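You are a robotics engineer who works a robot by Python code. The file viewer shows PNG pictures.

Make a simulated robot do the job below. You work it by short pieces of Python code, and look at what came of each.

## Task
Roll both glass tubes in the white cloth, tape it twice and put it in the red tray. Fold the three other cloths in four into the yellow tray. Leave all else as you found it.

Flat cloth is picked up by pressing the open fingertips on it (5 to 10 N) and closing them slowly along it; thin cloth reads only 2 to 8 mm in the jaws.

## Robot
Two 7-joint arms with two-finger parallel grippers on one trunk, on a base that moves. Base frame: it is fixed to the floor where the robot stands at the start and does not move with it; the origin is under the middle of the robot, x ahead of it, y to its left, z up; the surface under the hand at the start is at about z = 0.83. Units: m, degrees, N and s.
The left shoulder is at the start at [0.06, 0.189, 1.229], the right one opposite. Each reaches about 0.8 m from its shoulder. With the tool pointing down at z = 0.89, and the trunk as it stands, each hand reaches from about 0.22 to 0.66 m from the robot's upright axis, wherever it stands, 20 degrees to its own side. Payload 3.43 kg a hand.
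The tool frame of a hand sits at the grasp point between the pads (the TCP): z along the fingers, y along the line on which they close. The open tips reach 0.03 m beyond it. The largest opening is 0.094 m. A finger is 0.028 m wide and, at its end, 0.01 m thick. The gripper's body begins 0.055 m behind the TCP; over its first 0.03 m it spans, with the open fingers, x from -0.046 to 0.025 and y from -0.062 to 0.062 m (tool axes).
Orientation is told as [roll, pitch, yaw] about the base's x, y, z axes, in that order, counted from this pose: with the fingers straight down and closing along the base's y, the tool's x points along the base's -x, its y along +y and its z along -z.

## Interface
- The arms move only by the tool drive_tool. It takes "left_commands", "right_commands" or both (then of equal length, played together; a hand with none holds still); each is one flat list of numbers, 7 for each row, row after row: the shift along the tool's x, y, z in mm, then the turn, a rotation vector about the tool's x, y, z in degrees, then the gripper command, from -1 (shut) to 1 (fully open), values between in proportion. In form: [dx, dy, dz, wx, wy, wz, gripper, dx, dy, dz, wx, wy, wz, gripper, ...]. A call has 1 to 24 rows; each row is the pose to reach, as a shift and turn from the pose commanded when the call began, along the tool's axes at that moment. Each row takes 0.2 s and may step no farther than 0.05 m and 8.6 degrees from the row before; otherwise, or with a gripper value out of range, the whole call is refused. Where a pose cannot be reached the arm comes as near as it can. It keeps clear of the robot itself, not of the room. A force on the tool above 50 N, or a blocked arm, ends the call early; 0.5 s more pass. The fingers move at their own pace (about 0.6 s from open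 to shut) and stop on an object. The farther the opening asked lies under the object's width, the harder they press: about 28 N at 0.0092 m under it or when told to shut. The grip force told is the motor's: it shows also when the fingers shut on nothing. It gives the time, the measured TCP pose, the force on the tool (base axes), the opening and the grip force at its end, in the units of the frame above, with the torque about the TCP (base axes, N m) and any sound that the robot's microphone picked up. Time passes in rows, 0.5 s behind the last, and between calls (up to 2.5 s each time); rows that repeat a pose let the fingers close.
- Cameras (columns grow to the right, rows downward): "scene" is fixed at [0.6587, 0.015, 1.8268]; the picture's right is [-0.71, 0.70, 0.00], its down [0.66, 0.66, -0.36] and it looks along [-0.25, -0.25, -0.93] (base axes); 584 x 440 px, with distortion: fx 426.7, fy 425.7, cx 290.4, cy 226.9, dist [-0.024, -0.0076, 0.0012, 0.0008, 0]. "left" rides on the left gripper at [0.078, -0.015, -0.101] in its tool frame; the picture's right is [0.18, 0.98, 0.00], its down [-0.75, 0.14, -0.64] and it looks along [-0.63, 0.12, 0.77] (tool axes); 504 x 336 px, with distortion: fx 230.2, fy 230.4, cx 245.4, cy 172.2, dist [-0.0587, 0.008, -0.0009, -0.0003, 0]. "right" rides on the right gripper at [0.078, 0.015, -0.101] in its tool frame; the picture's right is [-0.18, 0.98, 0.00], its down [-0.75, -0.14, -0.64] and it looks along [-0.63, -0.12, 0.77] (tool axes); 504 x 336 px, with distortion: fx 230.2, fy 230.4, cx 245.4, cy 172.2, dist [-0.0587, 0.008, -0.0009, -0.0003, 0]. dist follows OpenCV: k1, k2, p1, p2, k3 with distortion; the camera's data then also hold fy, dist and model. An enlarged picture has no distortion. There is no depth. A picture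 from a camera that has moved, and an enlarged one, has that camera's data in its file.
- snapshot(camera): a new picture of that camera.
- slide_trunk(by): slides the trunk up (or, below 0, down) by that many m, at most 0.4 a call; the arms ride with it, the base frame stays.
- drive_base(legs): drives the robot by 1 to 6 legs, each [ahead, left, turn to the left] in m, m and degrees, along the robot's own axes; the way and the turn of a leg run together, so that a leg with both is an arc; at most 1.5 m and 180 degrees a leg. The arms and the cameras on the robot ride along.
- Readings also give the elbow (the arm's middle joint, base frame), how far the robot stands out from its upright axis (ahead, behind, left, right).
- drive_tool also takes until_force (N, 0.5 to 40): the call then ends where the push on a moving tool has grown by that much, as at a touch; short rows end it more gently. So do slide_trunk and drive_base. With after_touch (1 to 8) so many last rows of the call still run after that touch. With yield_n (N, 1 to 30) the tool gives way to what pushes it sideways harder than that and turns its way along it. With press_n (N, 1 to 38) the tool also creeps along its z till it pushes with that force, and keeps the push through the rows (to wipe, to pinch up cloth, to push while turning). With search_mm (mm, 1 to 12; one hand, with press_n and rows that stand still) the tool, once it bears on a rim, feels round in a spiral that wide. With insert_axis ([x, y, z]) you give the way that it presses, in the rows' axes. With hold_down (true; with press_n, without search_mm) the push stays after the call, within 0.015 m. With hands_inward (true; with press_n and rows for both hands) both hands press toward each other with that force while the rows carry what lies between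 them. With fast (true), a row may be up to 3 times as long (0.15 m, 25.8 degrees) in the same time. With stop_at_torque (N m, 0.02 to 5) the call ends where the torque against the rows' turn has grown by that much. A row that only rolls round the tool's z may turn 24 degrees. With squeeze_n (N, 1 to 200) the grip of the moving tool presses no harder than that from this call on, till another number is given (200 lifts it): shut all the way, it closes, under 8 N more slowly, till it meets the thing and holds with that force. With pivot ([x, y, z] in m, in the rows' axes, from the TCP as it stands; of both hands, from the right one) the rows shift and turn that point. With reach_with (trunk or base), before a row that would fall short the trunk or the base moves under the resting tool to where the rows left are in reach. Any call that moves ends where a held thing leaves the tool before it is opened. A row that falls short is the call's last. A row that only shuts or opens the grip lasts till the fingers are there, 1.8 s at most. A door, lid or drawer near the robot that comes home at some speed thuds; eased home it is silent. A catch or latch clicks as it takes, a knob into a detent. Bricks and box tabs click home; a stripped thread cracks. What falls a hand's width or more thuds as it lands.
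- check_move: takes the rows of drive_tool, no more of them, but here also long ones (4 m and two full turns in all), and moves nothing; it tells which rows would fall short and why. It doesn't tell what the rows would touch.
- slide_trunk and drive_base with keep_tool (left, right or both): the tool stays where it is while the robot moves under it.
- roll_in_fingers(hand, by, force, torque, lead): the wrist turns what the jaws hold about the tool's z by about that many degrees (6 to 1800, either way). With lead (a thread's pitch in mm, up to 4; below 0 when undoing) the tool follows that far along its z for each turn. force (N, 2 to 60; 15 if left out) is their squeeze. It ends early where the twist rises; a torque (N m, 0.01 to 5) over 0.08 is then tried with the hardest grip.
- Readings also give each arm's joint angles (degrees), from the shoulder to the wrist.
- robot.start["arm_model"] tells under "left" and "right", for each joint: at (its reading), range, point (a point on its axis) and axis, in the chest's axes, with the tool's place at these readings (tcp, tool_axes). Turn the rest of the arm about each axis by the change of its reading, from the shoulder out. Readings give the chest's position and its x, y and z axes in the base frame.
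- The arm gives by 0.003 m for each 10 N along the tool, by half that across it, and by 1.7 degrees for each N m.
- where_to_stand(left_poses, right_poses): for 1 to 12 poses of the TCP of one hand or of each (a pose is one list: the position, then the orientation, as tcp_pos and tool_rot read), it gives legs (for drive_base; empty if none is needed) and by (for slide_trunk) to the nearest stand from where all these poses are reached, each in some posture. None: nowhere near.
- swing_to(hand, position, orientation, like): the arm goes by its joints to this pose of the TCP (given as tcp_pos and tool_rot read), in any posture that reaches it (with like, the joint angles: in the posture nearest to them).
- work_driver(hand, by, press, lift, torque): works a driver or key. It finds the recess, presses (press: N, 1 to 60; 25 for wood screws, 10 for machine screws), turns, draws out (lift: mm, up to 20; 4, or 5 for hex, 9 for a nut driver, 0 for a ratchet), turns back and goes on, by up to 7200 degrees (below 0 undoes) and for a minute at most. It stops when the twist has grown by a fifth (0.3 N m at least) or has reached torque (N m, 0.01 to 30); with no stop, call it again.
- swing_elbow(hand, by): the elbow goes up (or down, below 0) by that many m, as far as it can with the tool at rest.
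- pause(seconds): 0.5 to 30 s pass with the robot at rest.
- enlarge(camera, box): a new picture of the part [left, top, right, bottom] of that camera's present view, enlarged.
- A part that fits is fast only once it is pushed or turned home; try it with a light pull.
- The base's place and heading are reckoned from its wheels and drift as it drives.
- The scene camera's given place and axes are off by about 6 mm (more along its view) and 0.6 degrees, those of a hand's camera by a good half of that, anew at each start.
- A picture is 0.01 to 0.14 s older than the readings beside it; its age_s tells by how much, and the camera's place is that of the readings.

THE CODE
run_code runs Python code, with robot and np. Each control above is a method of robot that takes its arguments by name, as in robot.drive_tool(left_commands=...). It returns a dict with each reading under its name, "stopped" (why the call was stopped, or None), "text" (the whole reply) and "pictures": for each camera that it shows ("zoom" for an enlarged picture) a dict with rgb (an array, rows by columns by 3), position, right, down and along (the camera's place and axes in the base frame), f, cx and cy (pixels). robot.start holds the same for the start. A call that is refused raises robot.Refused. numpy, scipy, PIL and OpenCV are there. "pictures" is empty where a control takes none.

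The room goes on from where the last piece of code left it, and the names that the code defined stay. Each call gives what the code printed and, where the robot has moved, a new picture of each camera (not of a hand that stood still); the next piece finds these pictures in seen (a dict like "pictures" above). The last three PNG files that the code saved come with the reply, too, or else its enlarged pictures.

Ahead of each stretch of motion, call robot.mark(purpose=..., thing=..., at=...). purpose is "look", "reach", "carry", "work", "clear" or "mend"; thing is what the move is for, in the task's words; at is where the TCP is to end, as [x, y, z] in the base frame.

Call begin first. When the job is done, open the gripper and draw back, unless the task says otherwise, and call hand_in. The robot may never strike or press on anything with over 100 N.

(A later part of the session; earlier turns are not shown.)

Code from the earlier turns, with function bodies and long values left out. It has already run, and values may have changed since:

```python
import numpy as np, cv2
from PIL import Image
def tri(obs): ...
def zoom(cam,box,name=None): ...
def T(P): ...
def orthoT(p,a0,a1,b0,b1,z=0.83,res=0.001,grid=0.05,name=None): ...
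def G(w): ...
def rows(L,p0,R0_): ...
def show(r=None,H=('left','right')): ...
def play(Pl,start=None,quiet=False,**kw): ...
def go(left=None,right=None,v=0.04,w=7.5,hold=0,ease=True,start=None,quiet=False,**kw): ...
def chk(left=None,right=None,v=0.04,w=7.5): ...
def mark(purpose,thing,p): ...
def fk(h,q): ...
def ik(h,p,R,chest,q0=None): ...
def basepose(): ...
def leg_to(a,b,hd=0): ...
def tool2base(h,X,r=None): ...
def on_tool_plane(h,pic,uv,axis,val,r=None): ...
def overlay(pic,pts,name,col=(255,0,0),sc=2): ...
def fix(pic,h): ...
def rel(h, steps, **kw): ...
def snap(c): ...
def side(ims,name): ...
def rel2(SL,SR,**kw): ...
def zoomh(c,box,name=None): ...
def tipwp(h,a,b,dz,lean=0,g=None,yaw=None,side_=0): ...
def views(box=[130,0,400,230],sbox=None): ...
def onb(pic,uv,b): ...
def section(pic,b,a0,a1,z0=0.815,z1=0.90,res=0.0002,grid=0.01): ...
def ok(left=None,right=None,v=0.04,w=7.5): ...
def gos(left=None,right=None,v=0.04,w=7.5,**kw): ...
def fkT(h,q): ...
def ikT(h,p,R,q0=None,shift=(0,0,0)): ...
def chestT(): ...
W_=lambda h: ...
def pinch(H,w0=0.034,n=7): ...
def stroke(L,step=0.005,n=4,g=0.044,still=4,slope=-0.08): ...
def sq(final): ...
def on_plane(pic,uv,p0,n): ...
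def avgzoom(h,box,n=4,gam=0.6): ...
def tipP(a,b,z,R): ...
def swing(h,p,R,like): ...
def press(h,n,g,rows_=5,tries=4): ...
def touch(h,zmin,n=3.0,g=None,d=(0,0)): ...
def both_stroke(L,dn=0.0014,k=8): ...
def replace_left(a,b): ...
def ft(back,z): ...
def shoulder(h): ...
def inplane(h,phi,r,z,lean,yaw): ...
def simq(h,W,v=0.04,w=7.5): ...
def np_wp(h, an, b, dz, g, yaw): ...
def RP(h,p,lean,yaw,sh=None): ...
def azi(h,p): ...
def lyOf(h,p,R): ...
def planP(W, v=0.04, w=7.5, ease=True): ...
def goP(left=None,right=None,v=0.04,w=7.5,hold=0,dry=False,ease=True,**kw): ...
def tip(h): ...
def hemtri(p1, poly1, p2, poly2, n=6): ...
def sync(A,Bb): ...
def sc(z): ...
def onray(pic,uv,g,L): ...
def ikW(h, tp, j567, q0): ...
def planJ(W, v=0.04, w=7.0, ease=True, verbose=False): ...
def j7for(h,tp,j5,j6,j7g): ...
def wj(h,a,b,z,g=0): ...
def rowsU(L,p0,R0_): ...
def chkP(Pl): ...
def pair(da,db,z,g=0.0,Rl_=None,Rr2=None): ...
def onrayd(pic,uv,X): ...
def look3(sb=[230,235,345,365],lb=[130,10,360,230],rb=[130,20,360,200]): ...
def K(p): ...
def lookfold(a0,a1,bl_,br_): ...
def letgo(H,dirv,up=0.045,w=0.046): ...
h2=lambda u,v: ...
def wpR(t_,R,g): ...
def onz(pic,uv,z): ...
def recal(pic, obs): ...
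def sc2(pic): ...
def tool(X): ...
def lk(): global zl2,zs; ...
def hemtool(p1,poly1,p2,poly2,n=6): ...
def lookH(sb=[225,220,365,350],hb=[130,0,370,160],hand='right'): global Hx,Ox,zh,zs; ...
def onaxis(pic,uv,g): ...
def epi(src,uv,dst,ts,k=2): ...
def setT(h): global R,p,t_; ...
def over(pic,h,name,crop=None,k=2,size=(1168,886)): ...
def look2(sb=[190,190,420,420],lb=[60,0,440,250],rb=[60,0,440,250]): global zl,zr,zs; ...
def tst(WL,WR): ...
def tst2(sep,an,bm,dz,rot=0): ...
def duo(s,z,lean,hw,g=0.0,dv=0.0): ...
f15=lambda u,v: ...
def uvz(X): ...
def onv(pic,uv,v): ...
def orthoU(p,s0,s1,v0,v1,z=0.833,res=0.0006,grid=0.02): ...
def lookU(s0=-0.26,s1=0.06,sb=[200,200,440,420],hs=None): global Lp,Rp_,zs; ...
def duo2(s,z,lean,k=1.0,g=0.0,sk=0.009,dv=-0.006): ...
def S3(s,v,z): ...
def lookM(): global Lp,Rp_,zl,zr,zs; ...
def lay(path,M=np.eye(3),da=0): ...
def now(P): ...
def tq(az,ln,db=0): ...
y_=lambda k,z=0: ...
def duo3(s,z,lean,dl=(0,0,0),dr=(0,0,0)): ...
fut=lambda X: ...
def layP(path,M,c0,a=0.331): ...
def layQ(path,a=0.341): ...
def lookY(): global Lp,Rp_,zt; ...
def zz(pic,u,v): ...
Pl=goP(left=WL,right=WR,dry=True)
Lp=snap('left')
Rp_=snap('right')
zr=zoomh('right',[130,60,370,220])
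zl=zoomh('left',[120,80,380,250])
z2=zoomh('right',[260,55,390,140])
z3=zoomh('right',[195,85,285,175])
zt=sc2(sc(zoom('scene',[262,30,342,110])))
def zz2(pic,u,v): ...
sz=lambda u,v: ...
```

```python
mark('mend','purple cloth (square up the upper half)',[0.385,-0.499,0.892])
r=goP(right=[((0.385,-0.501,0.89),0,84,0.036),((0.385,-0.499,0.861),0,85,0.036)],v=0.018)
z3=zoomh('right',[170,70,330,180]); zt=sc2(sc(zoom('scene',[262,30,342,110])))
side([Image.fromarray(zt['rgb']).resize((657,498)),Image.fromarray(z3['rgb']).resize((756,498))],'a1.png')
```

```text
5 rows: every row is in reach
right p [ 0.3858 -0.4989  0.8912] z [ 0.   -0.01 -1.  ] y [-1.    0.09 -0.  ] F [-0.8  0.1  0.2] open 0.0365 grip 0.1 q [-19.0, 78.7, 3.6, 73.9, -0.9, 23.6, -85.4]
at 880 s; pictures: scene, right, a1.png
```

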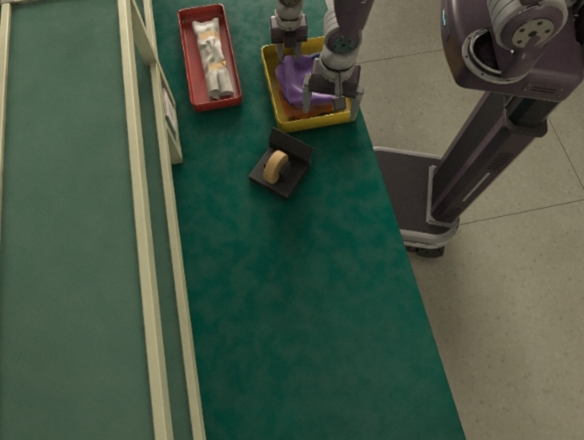

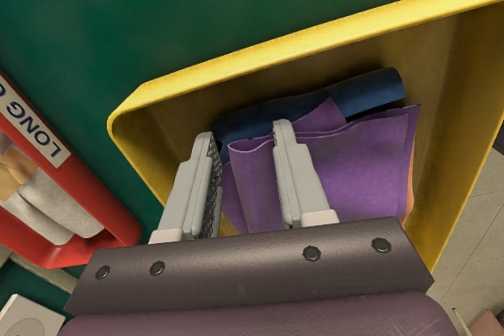

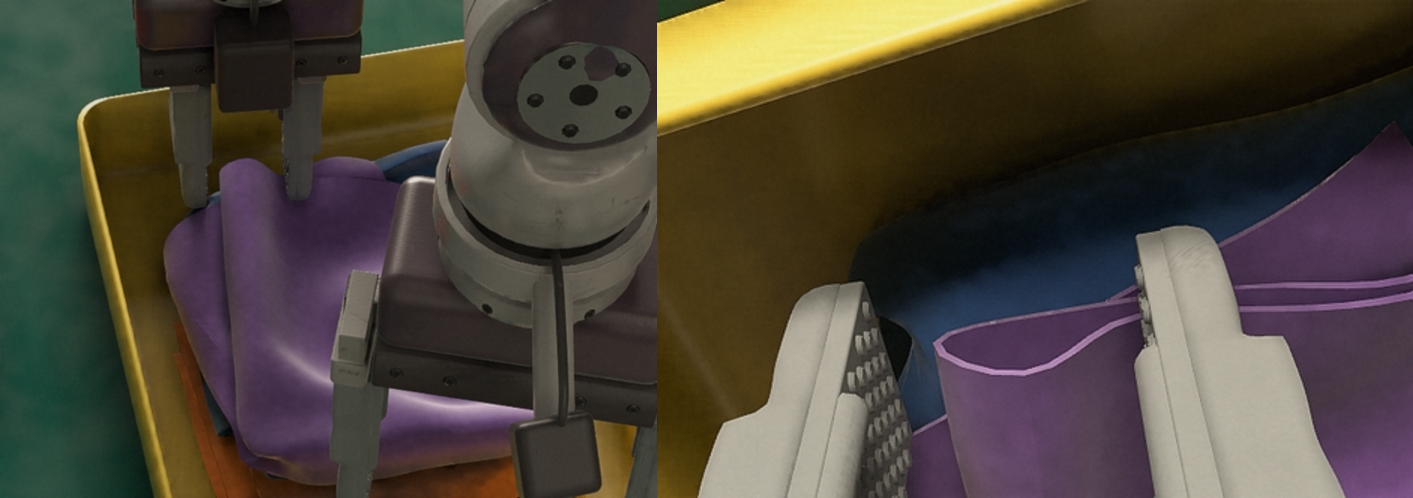

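```python
st=[([0.0,0.001,-0.003],0.036),([0.003,0.001,-0.003],0.028),([0.006,0.001,-0.003],0.02),([0.009,0.001,-0.003],0.012),([0.011,0.001,-0.002],0.004),([0.012,0.001,-0.001],0.0),([0.012,0.001,0.0],0.0)]
r=rel('right',st)
z3=zoomh('right',[170,70,330,180]); zt=sc2(sc(zoom('scene',[262,30,342,110])))
side([Image.fromarray(zt['rgb']).resize((657,498)),Image.fromarray(z3['rgb']).resize((756,498))],'a1.png')
```

```text
right p [ 0.3971 -0.4979  0.8907] z [ 0. -0. -1.] y [-1.    0.09 -0.  ] F [-0.8  0.3  0.1] open 0.0026 grip 28.1 q [-19.0, 80.6, 2.4, 70.6, 0.0, 26.1, -86.2]
at 882 s; pictures: scene, right, a1.png
```

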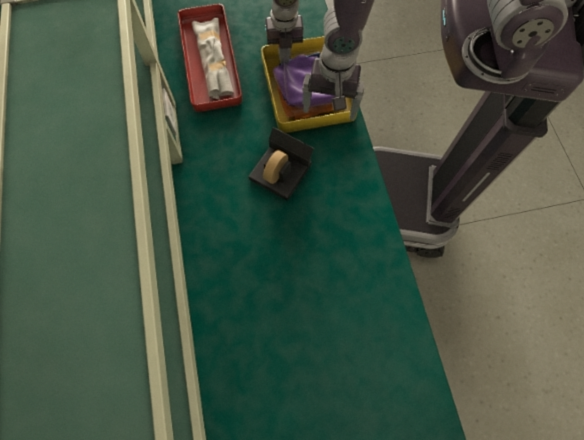

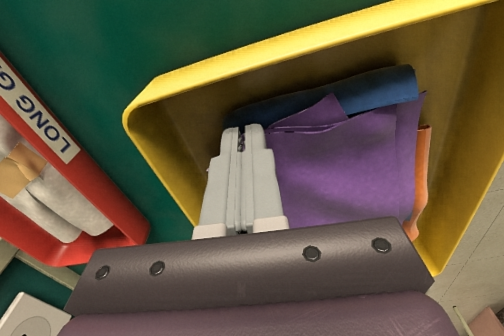

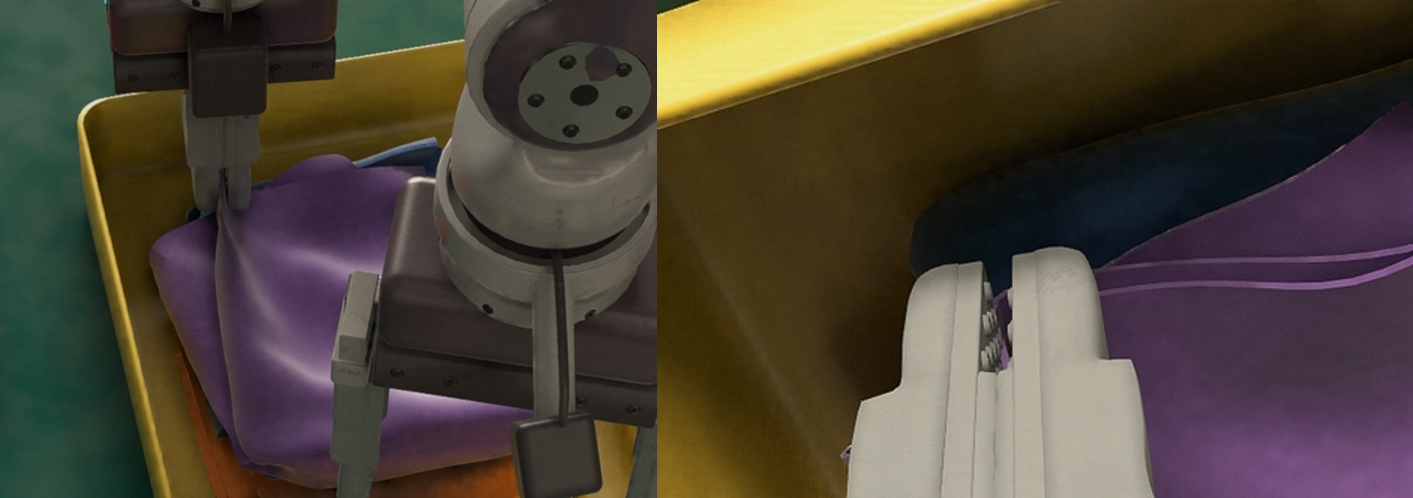

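```python
mark('mend','purple cloth (square up the upper half)',[0.423,-0.49,0.925])
st=[([0.0,0.002,0.012],0.0),([0.002,0.005,0.026],0.0),([0.012,0.008,0.034],0.0),([0.026,0.009,0.035],0.0)]
r=rel('right',st)
def lookZ():
    global z3,zt,Lp,Rp_,zl
    z3=zoomh('right',[150,40,450,240]); zt=sc2(sc(zoom('scene',[262,30,342,110]))); Lp=snap('left'); Rp_=snap('right'); zl=zoomh('left',[180,110,340,220])
    side([Image.fromarray(zt['rgb']).resize((657,498)),Image.fromarray(z3['rgb']).resize((756,498))],'a1.png')
    side([Image.fromarray(zl['rgb']).resize((756,498)),orthoT(Rp_,0.22,0.47,-0.58,-0.26,z=0.858,res=0.0005,grid=0.02)],'a2.png')
lookZ()
```

```text
right p [ 0.4234 -0.4887  0.9264] z [ 0. -0. -1.] y [-1.    0.09 -0.  ] F [-0.8  0.1 -0.1] open 0.0026 grip 27.7 q [-20.1, 78.8, 0.0, 67.9, -0.1, 33.0, -84.9]
at 883 s; pictures: scene, right, a1.png, a2.png
```

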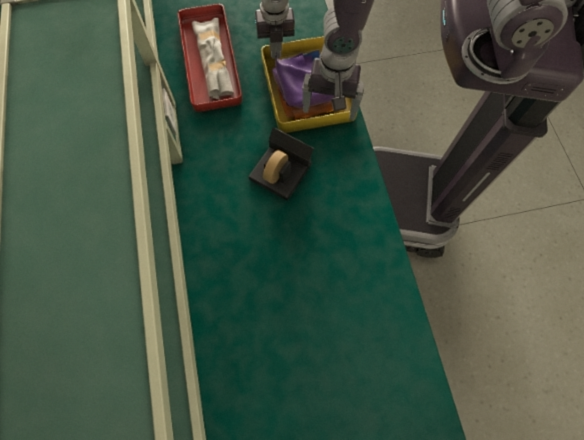

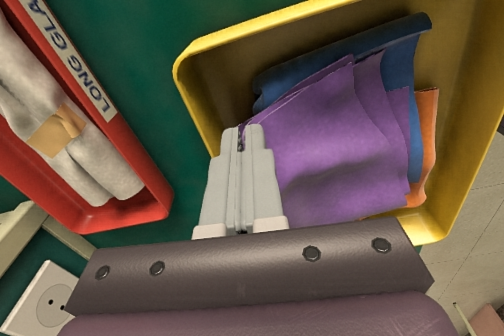

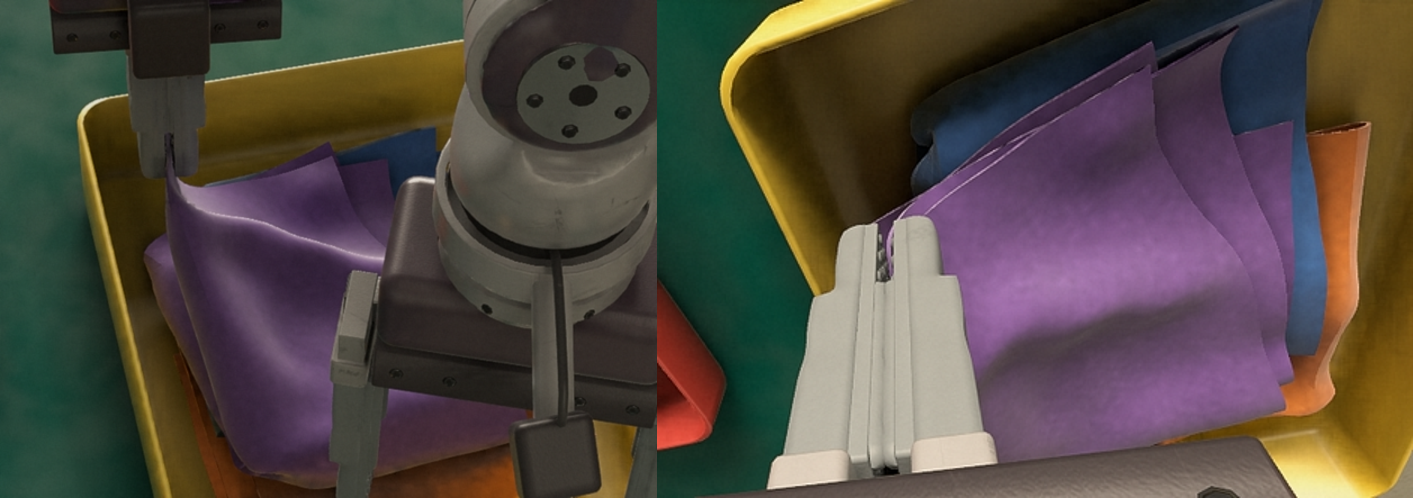

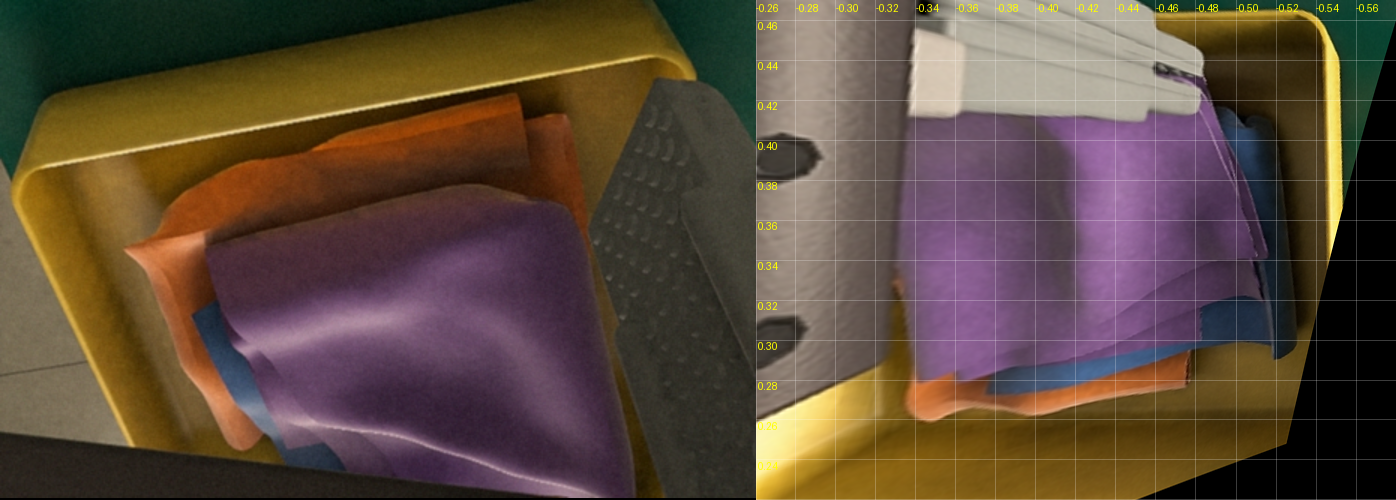

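```python
mark('mend','purple cloth (square up the upper half)',[0.421,-0.49,0.898])
st=[([-0.001,-0.001,-0.012],0.0),([-0.002,-0.002,-0.024],0.0),([-0.002,-0.002,-0.029],0.0),([-0.001,-0.002,-0.027],0.014),([0.001,-0.002,-0.022],0.022),([0.005,-0.002,-0.01],0.024),([0.005,-0.002,0.012],0.028),([0.0,-0.002,0.04],0.04)]
r=rel('right',st)
lookZ()
```

```text
right p [ 0.4237 -0.4914  0.9665] z [ 0.01 -0.   -1.  ] y [-1.    0.09 -0.01] F [-0.9  0.   0.1] open 0.0396 grip 0.1 q [-19.9, 72.0, 0.8, 72.5, -0.3, 34.2, -85.0]
at 886 s; pictures: scene, right, a1.png, a2.png
```

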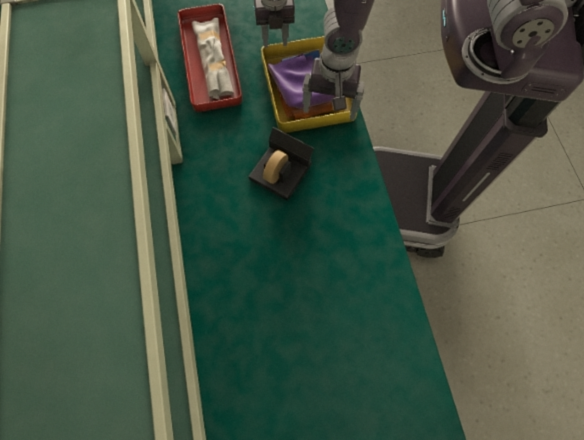

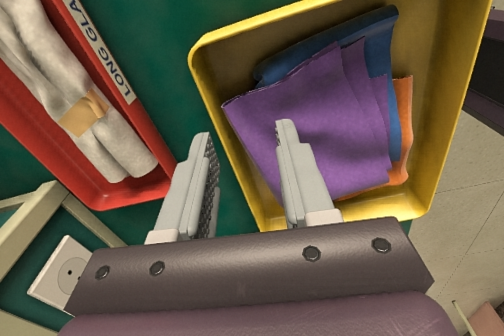

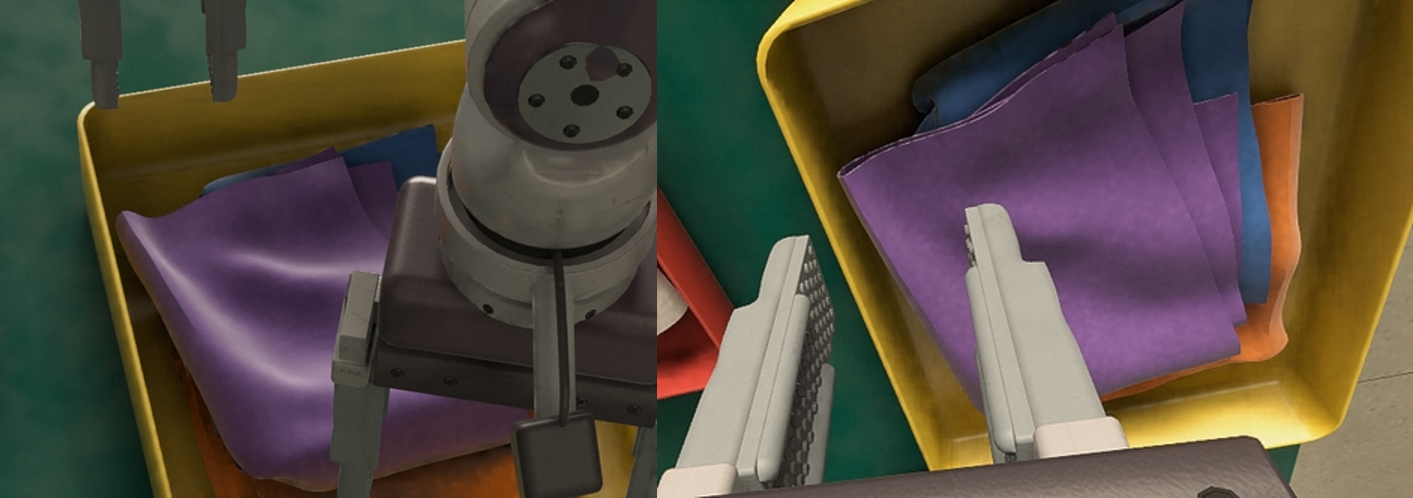

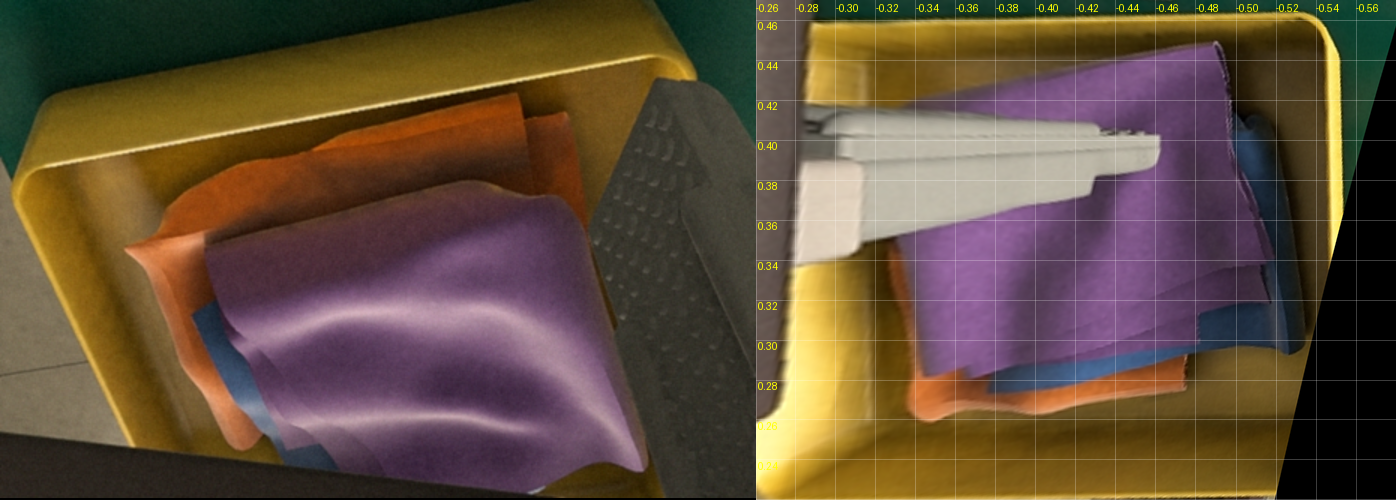

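```python
WL=[((0.26,-0.13,1.06),0,None,0.094)]
WR=[((0.38,-0.52,1.01),0,75,0.08),((0.24,-0.58,1.06),0,60,0.094)]
WL=[((0.32,-0.17,1.045),0,None,0.094)]+WL
mark('clear','purple cloth',[0.24,-0.58,1.09])
r=goP(left=WL,right=WR)
zt=sc2(sc(zoom('scene',[250,25,370,140]))); zr_=sc2(sc(zoom('scene',[160,0,270,120])))
side([Image.fromarray(zr_['rgb']).resize((730,553)),Image.fromarray(zt['rgb']).resize((730,553))],'a1.png')
s0=robot.start['pictures']['scene']['rgb']; s1=snap('scene')['rgb']
side([Image.fromarray(s0).resize((730,550)),Image.fromarray(s1).resize((730,550))],'a2.png')
```

```text
8 rows: every row is in reach
left p [ 0.2599 -0.1304  1.0901] z [-0.01  0.   -1.  ] y [ 0.94 -0.34 -0.01] F [-0.2  0.5  0.2] open 0.0926 grip 0.1 q [21.1, 6.8, 36.1, 133.3, 0.5, 4.0, -111.6]
right p [ 0.2395 -0.5802  1.0901] z [-0.01  0.   -1.  ] y [-0.87  0.49  0.01] F [-0.5  0.4  0.2] open 0.0926 grip 0.0 q [-3.8, 33.3, 7.0, 122.8, 0.4, 17.3, -77.1]
at 889 s; pictures: scene, right, left, a1.png, a2.png
```

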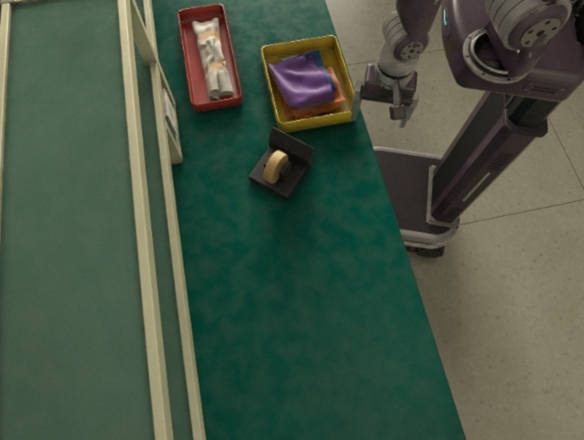

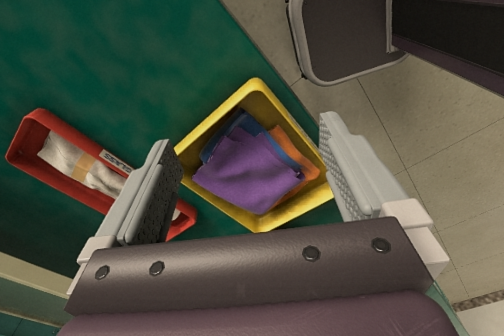

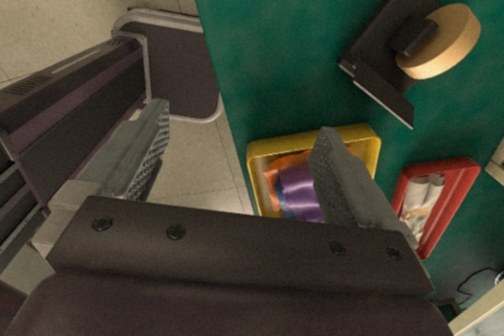

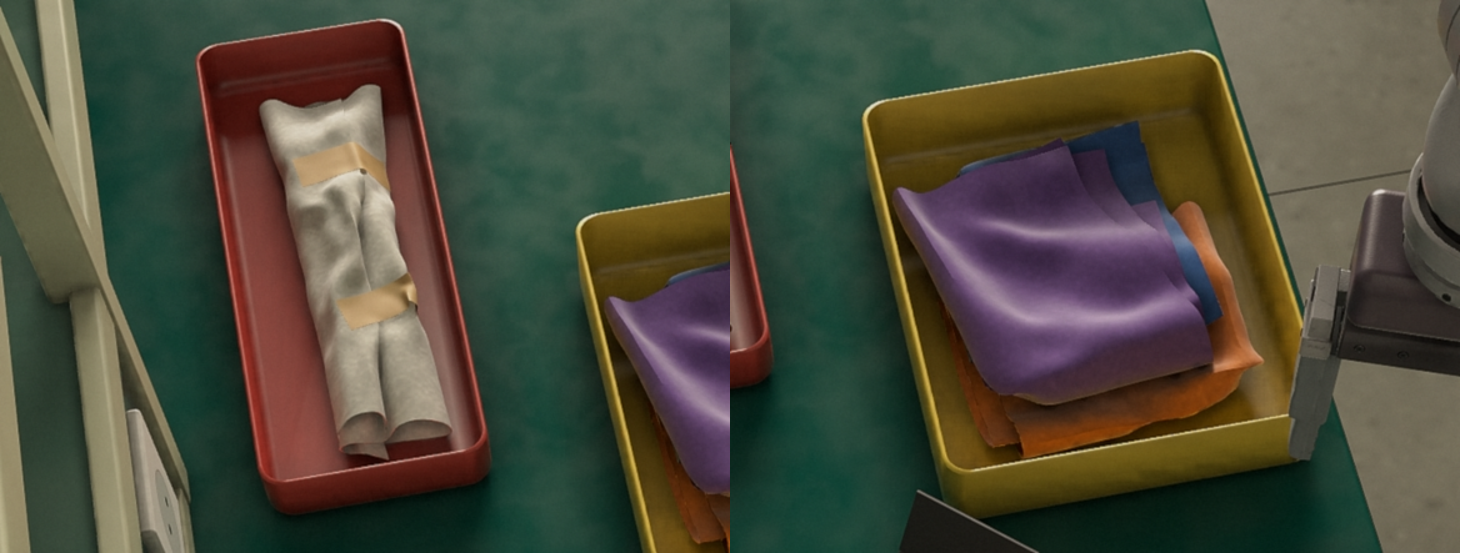

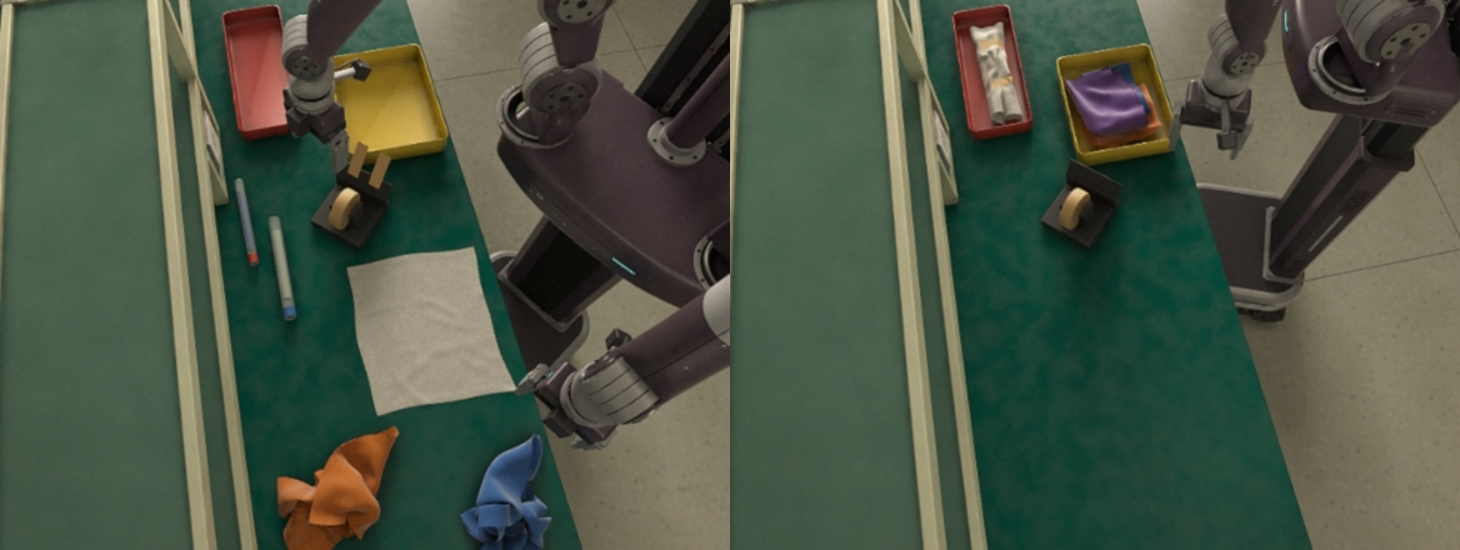

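Request:
hand_in()

```text
Handed in.
```

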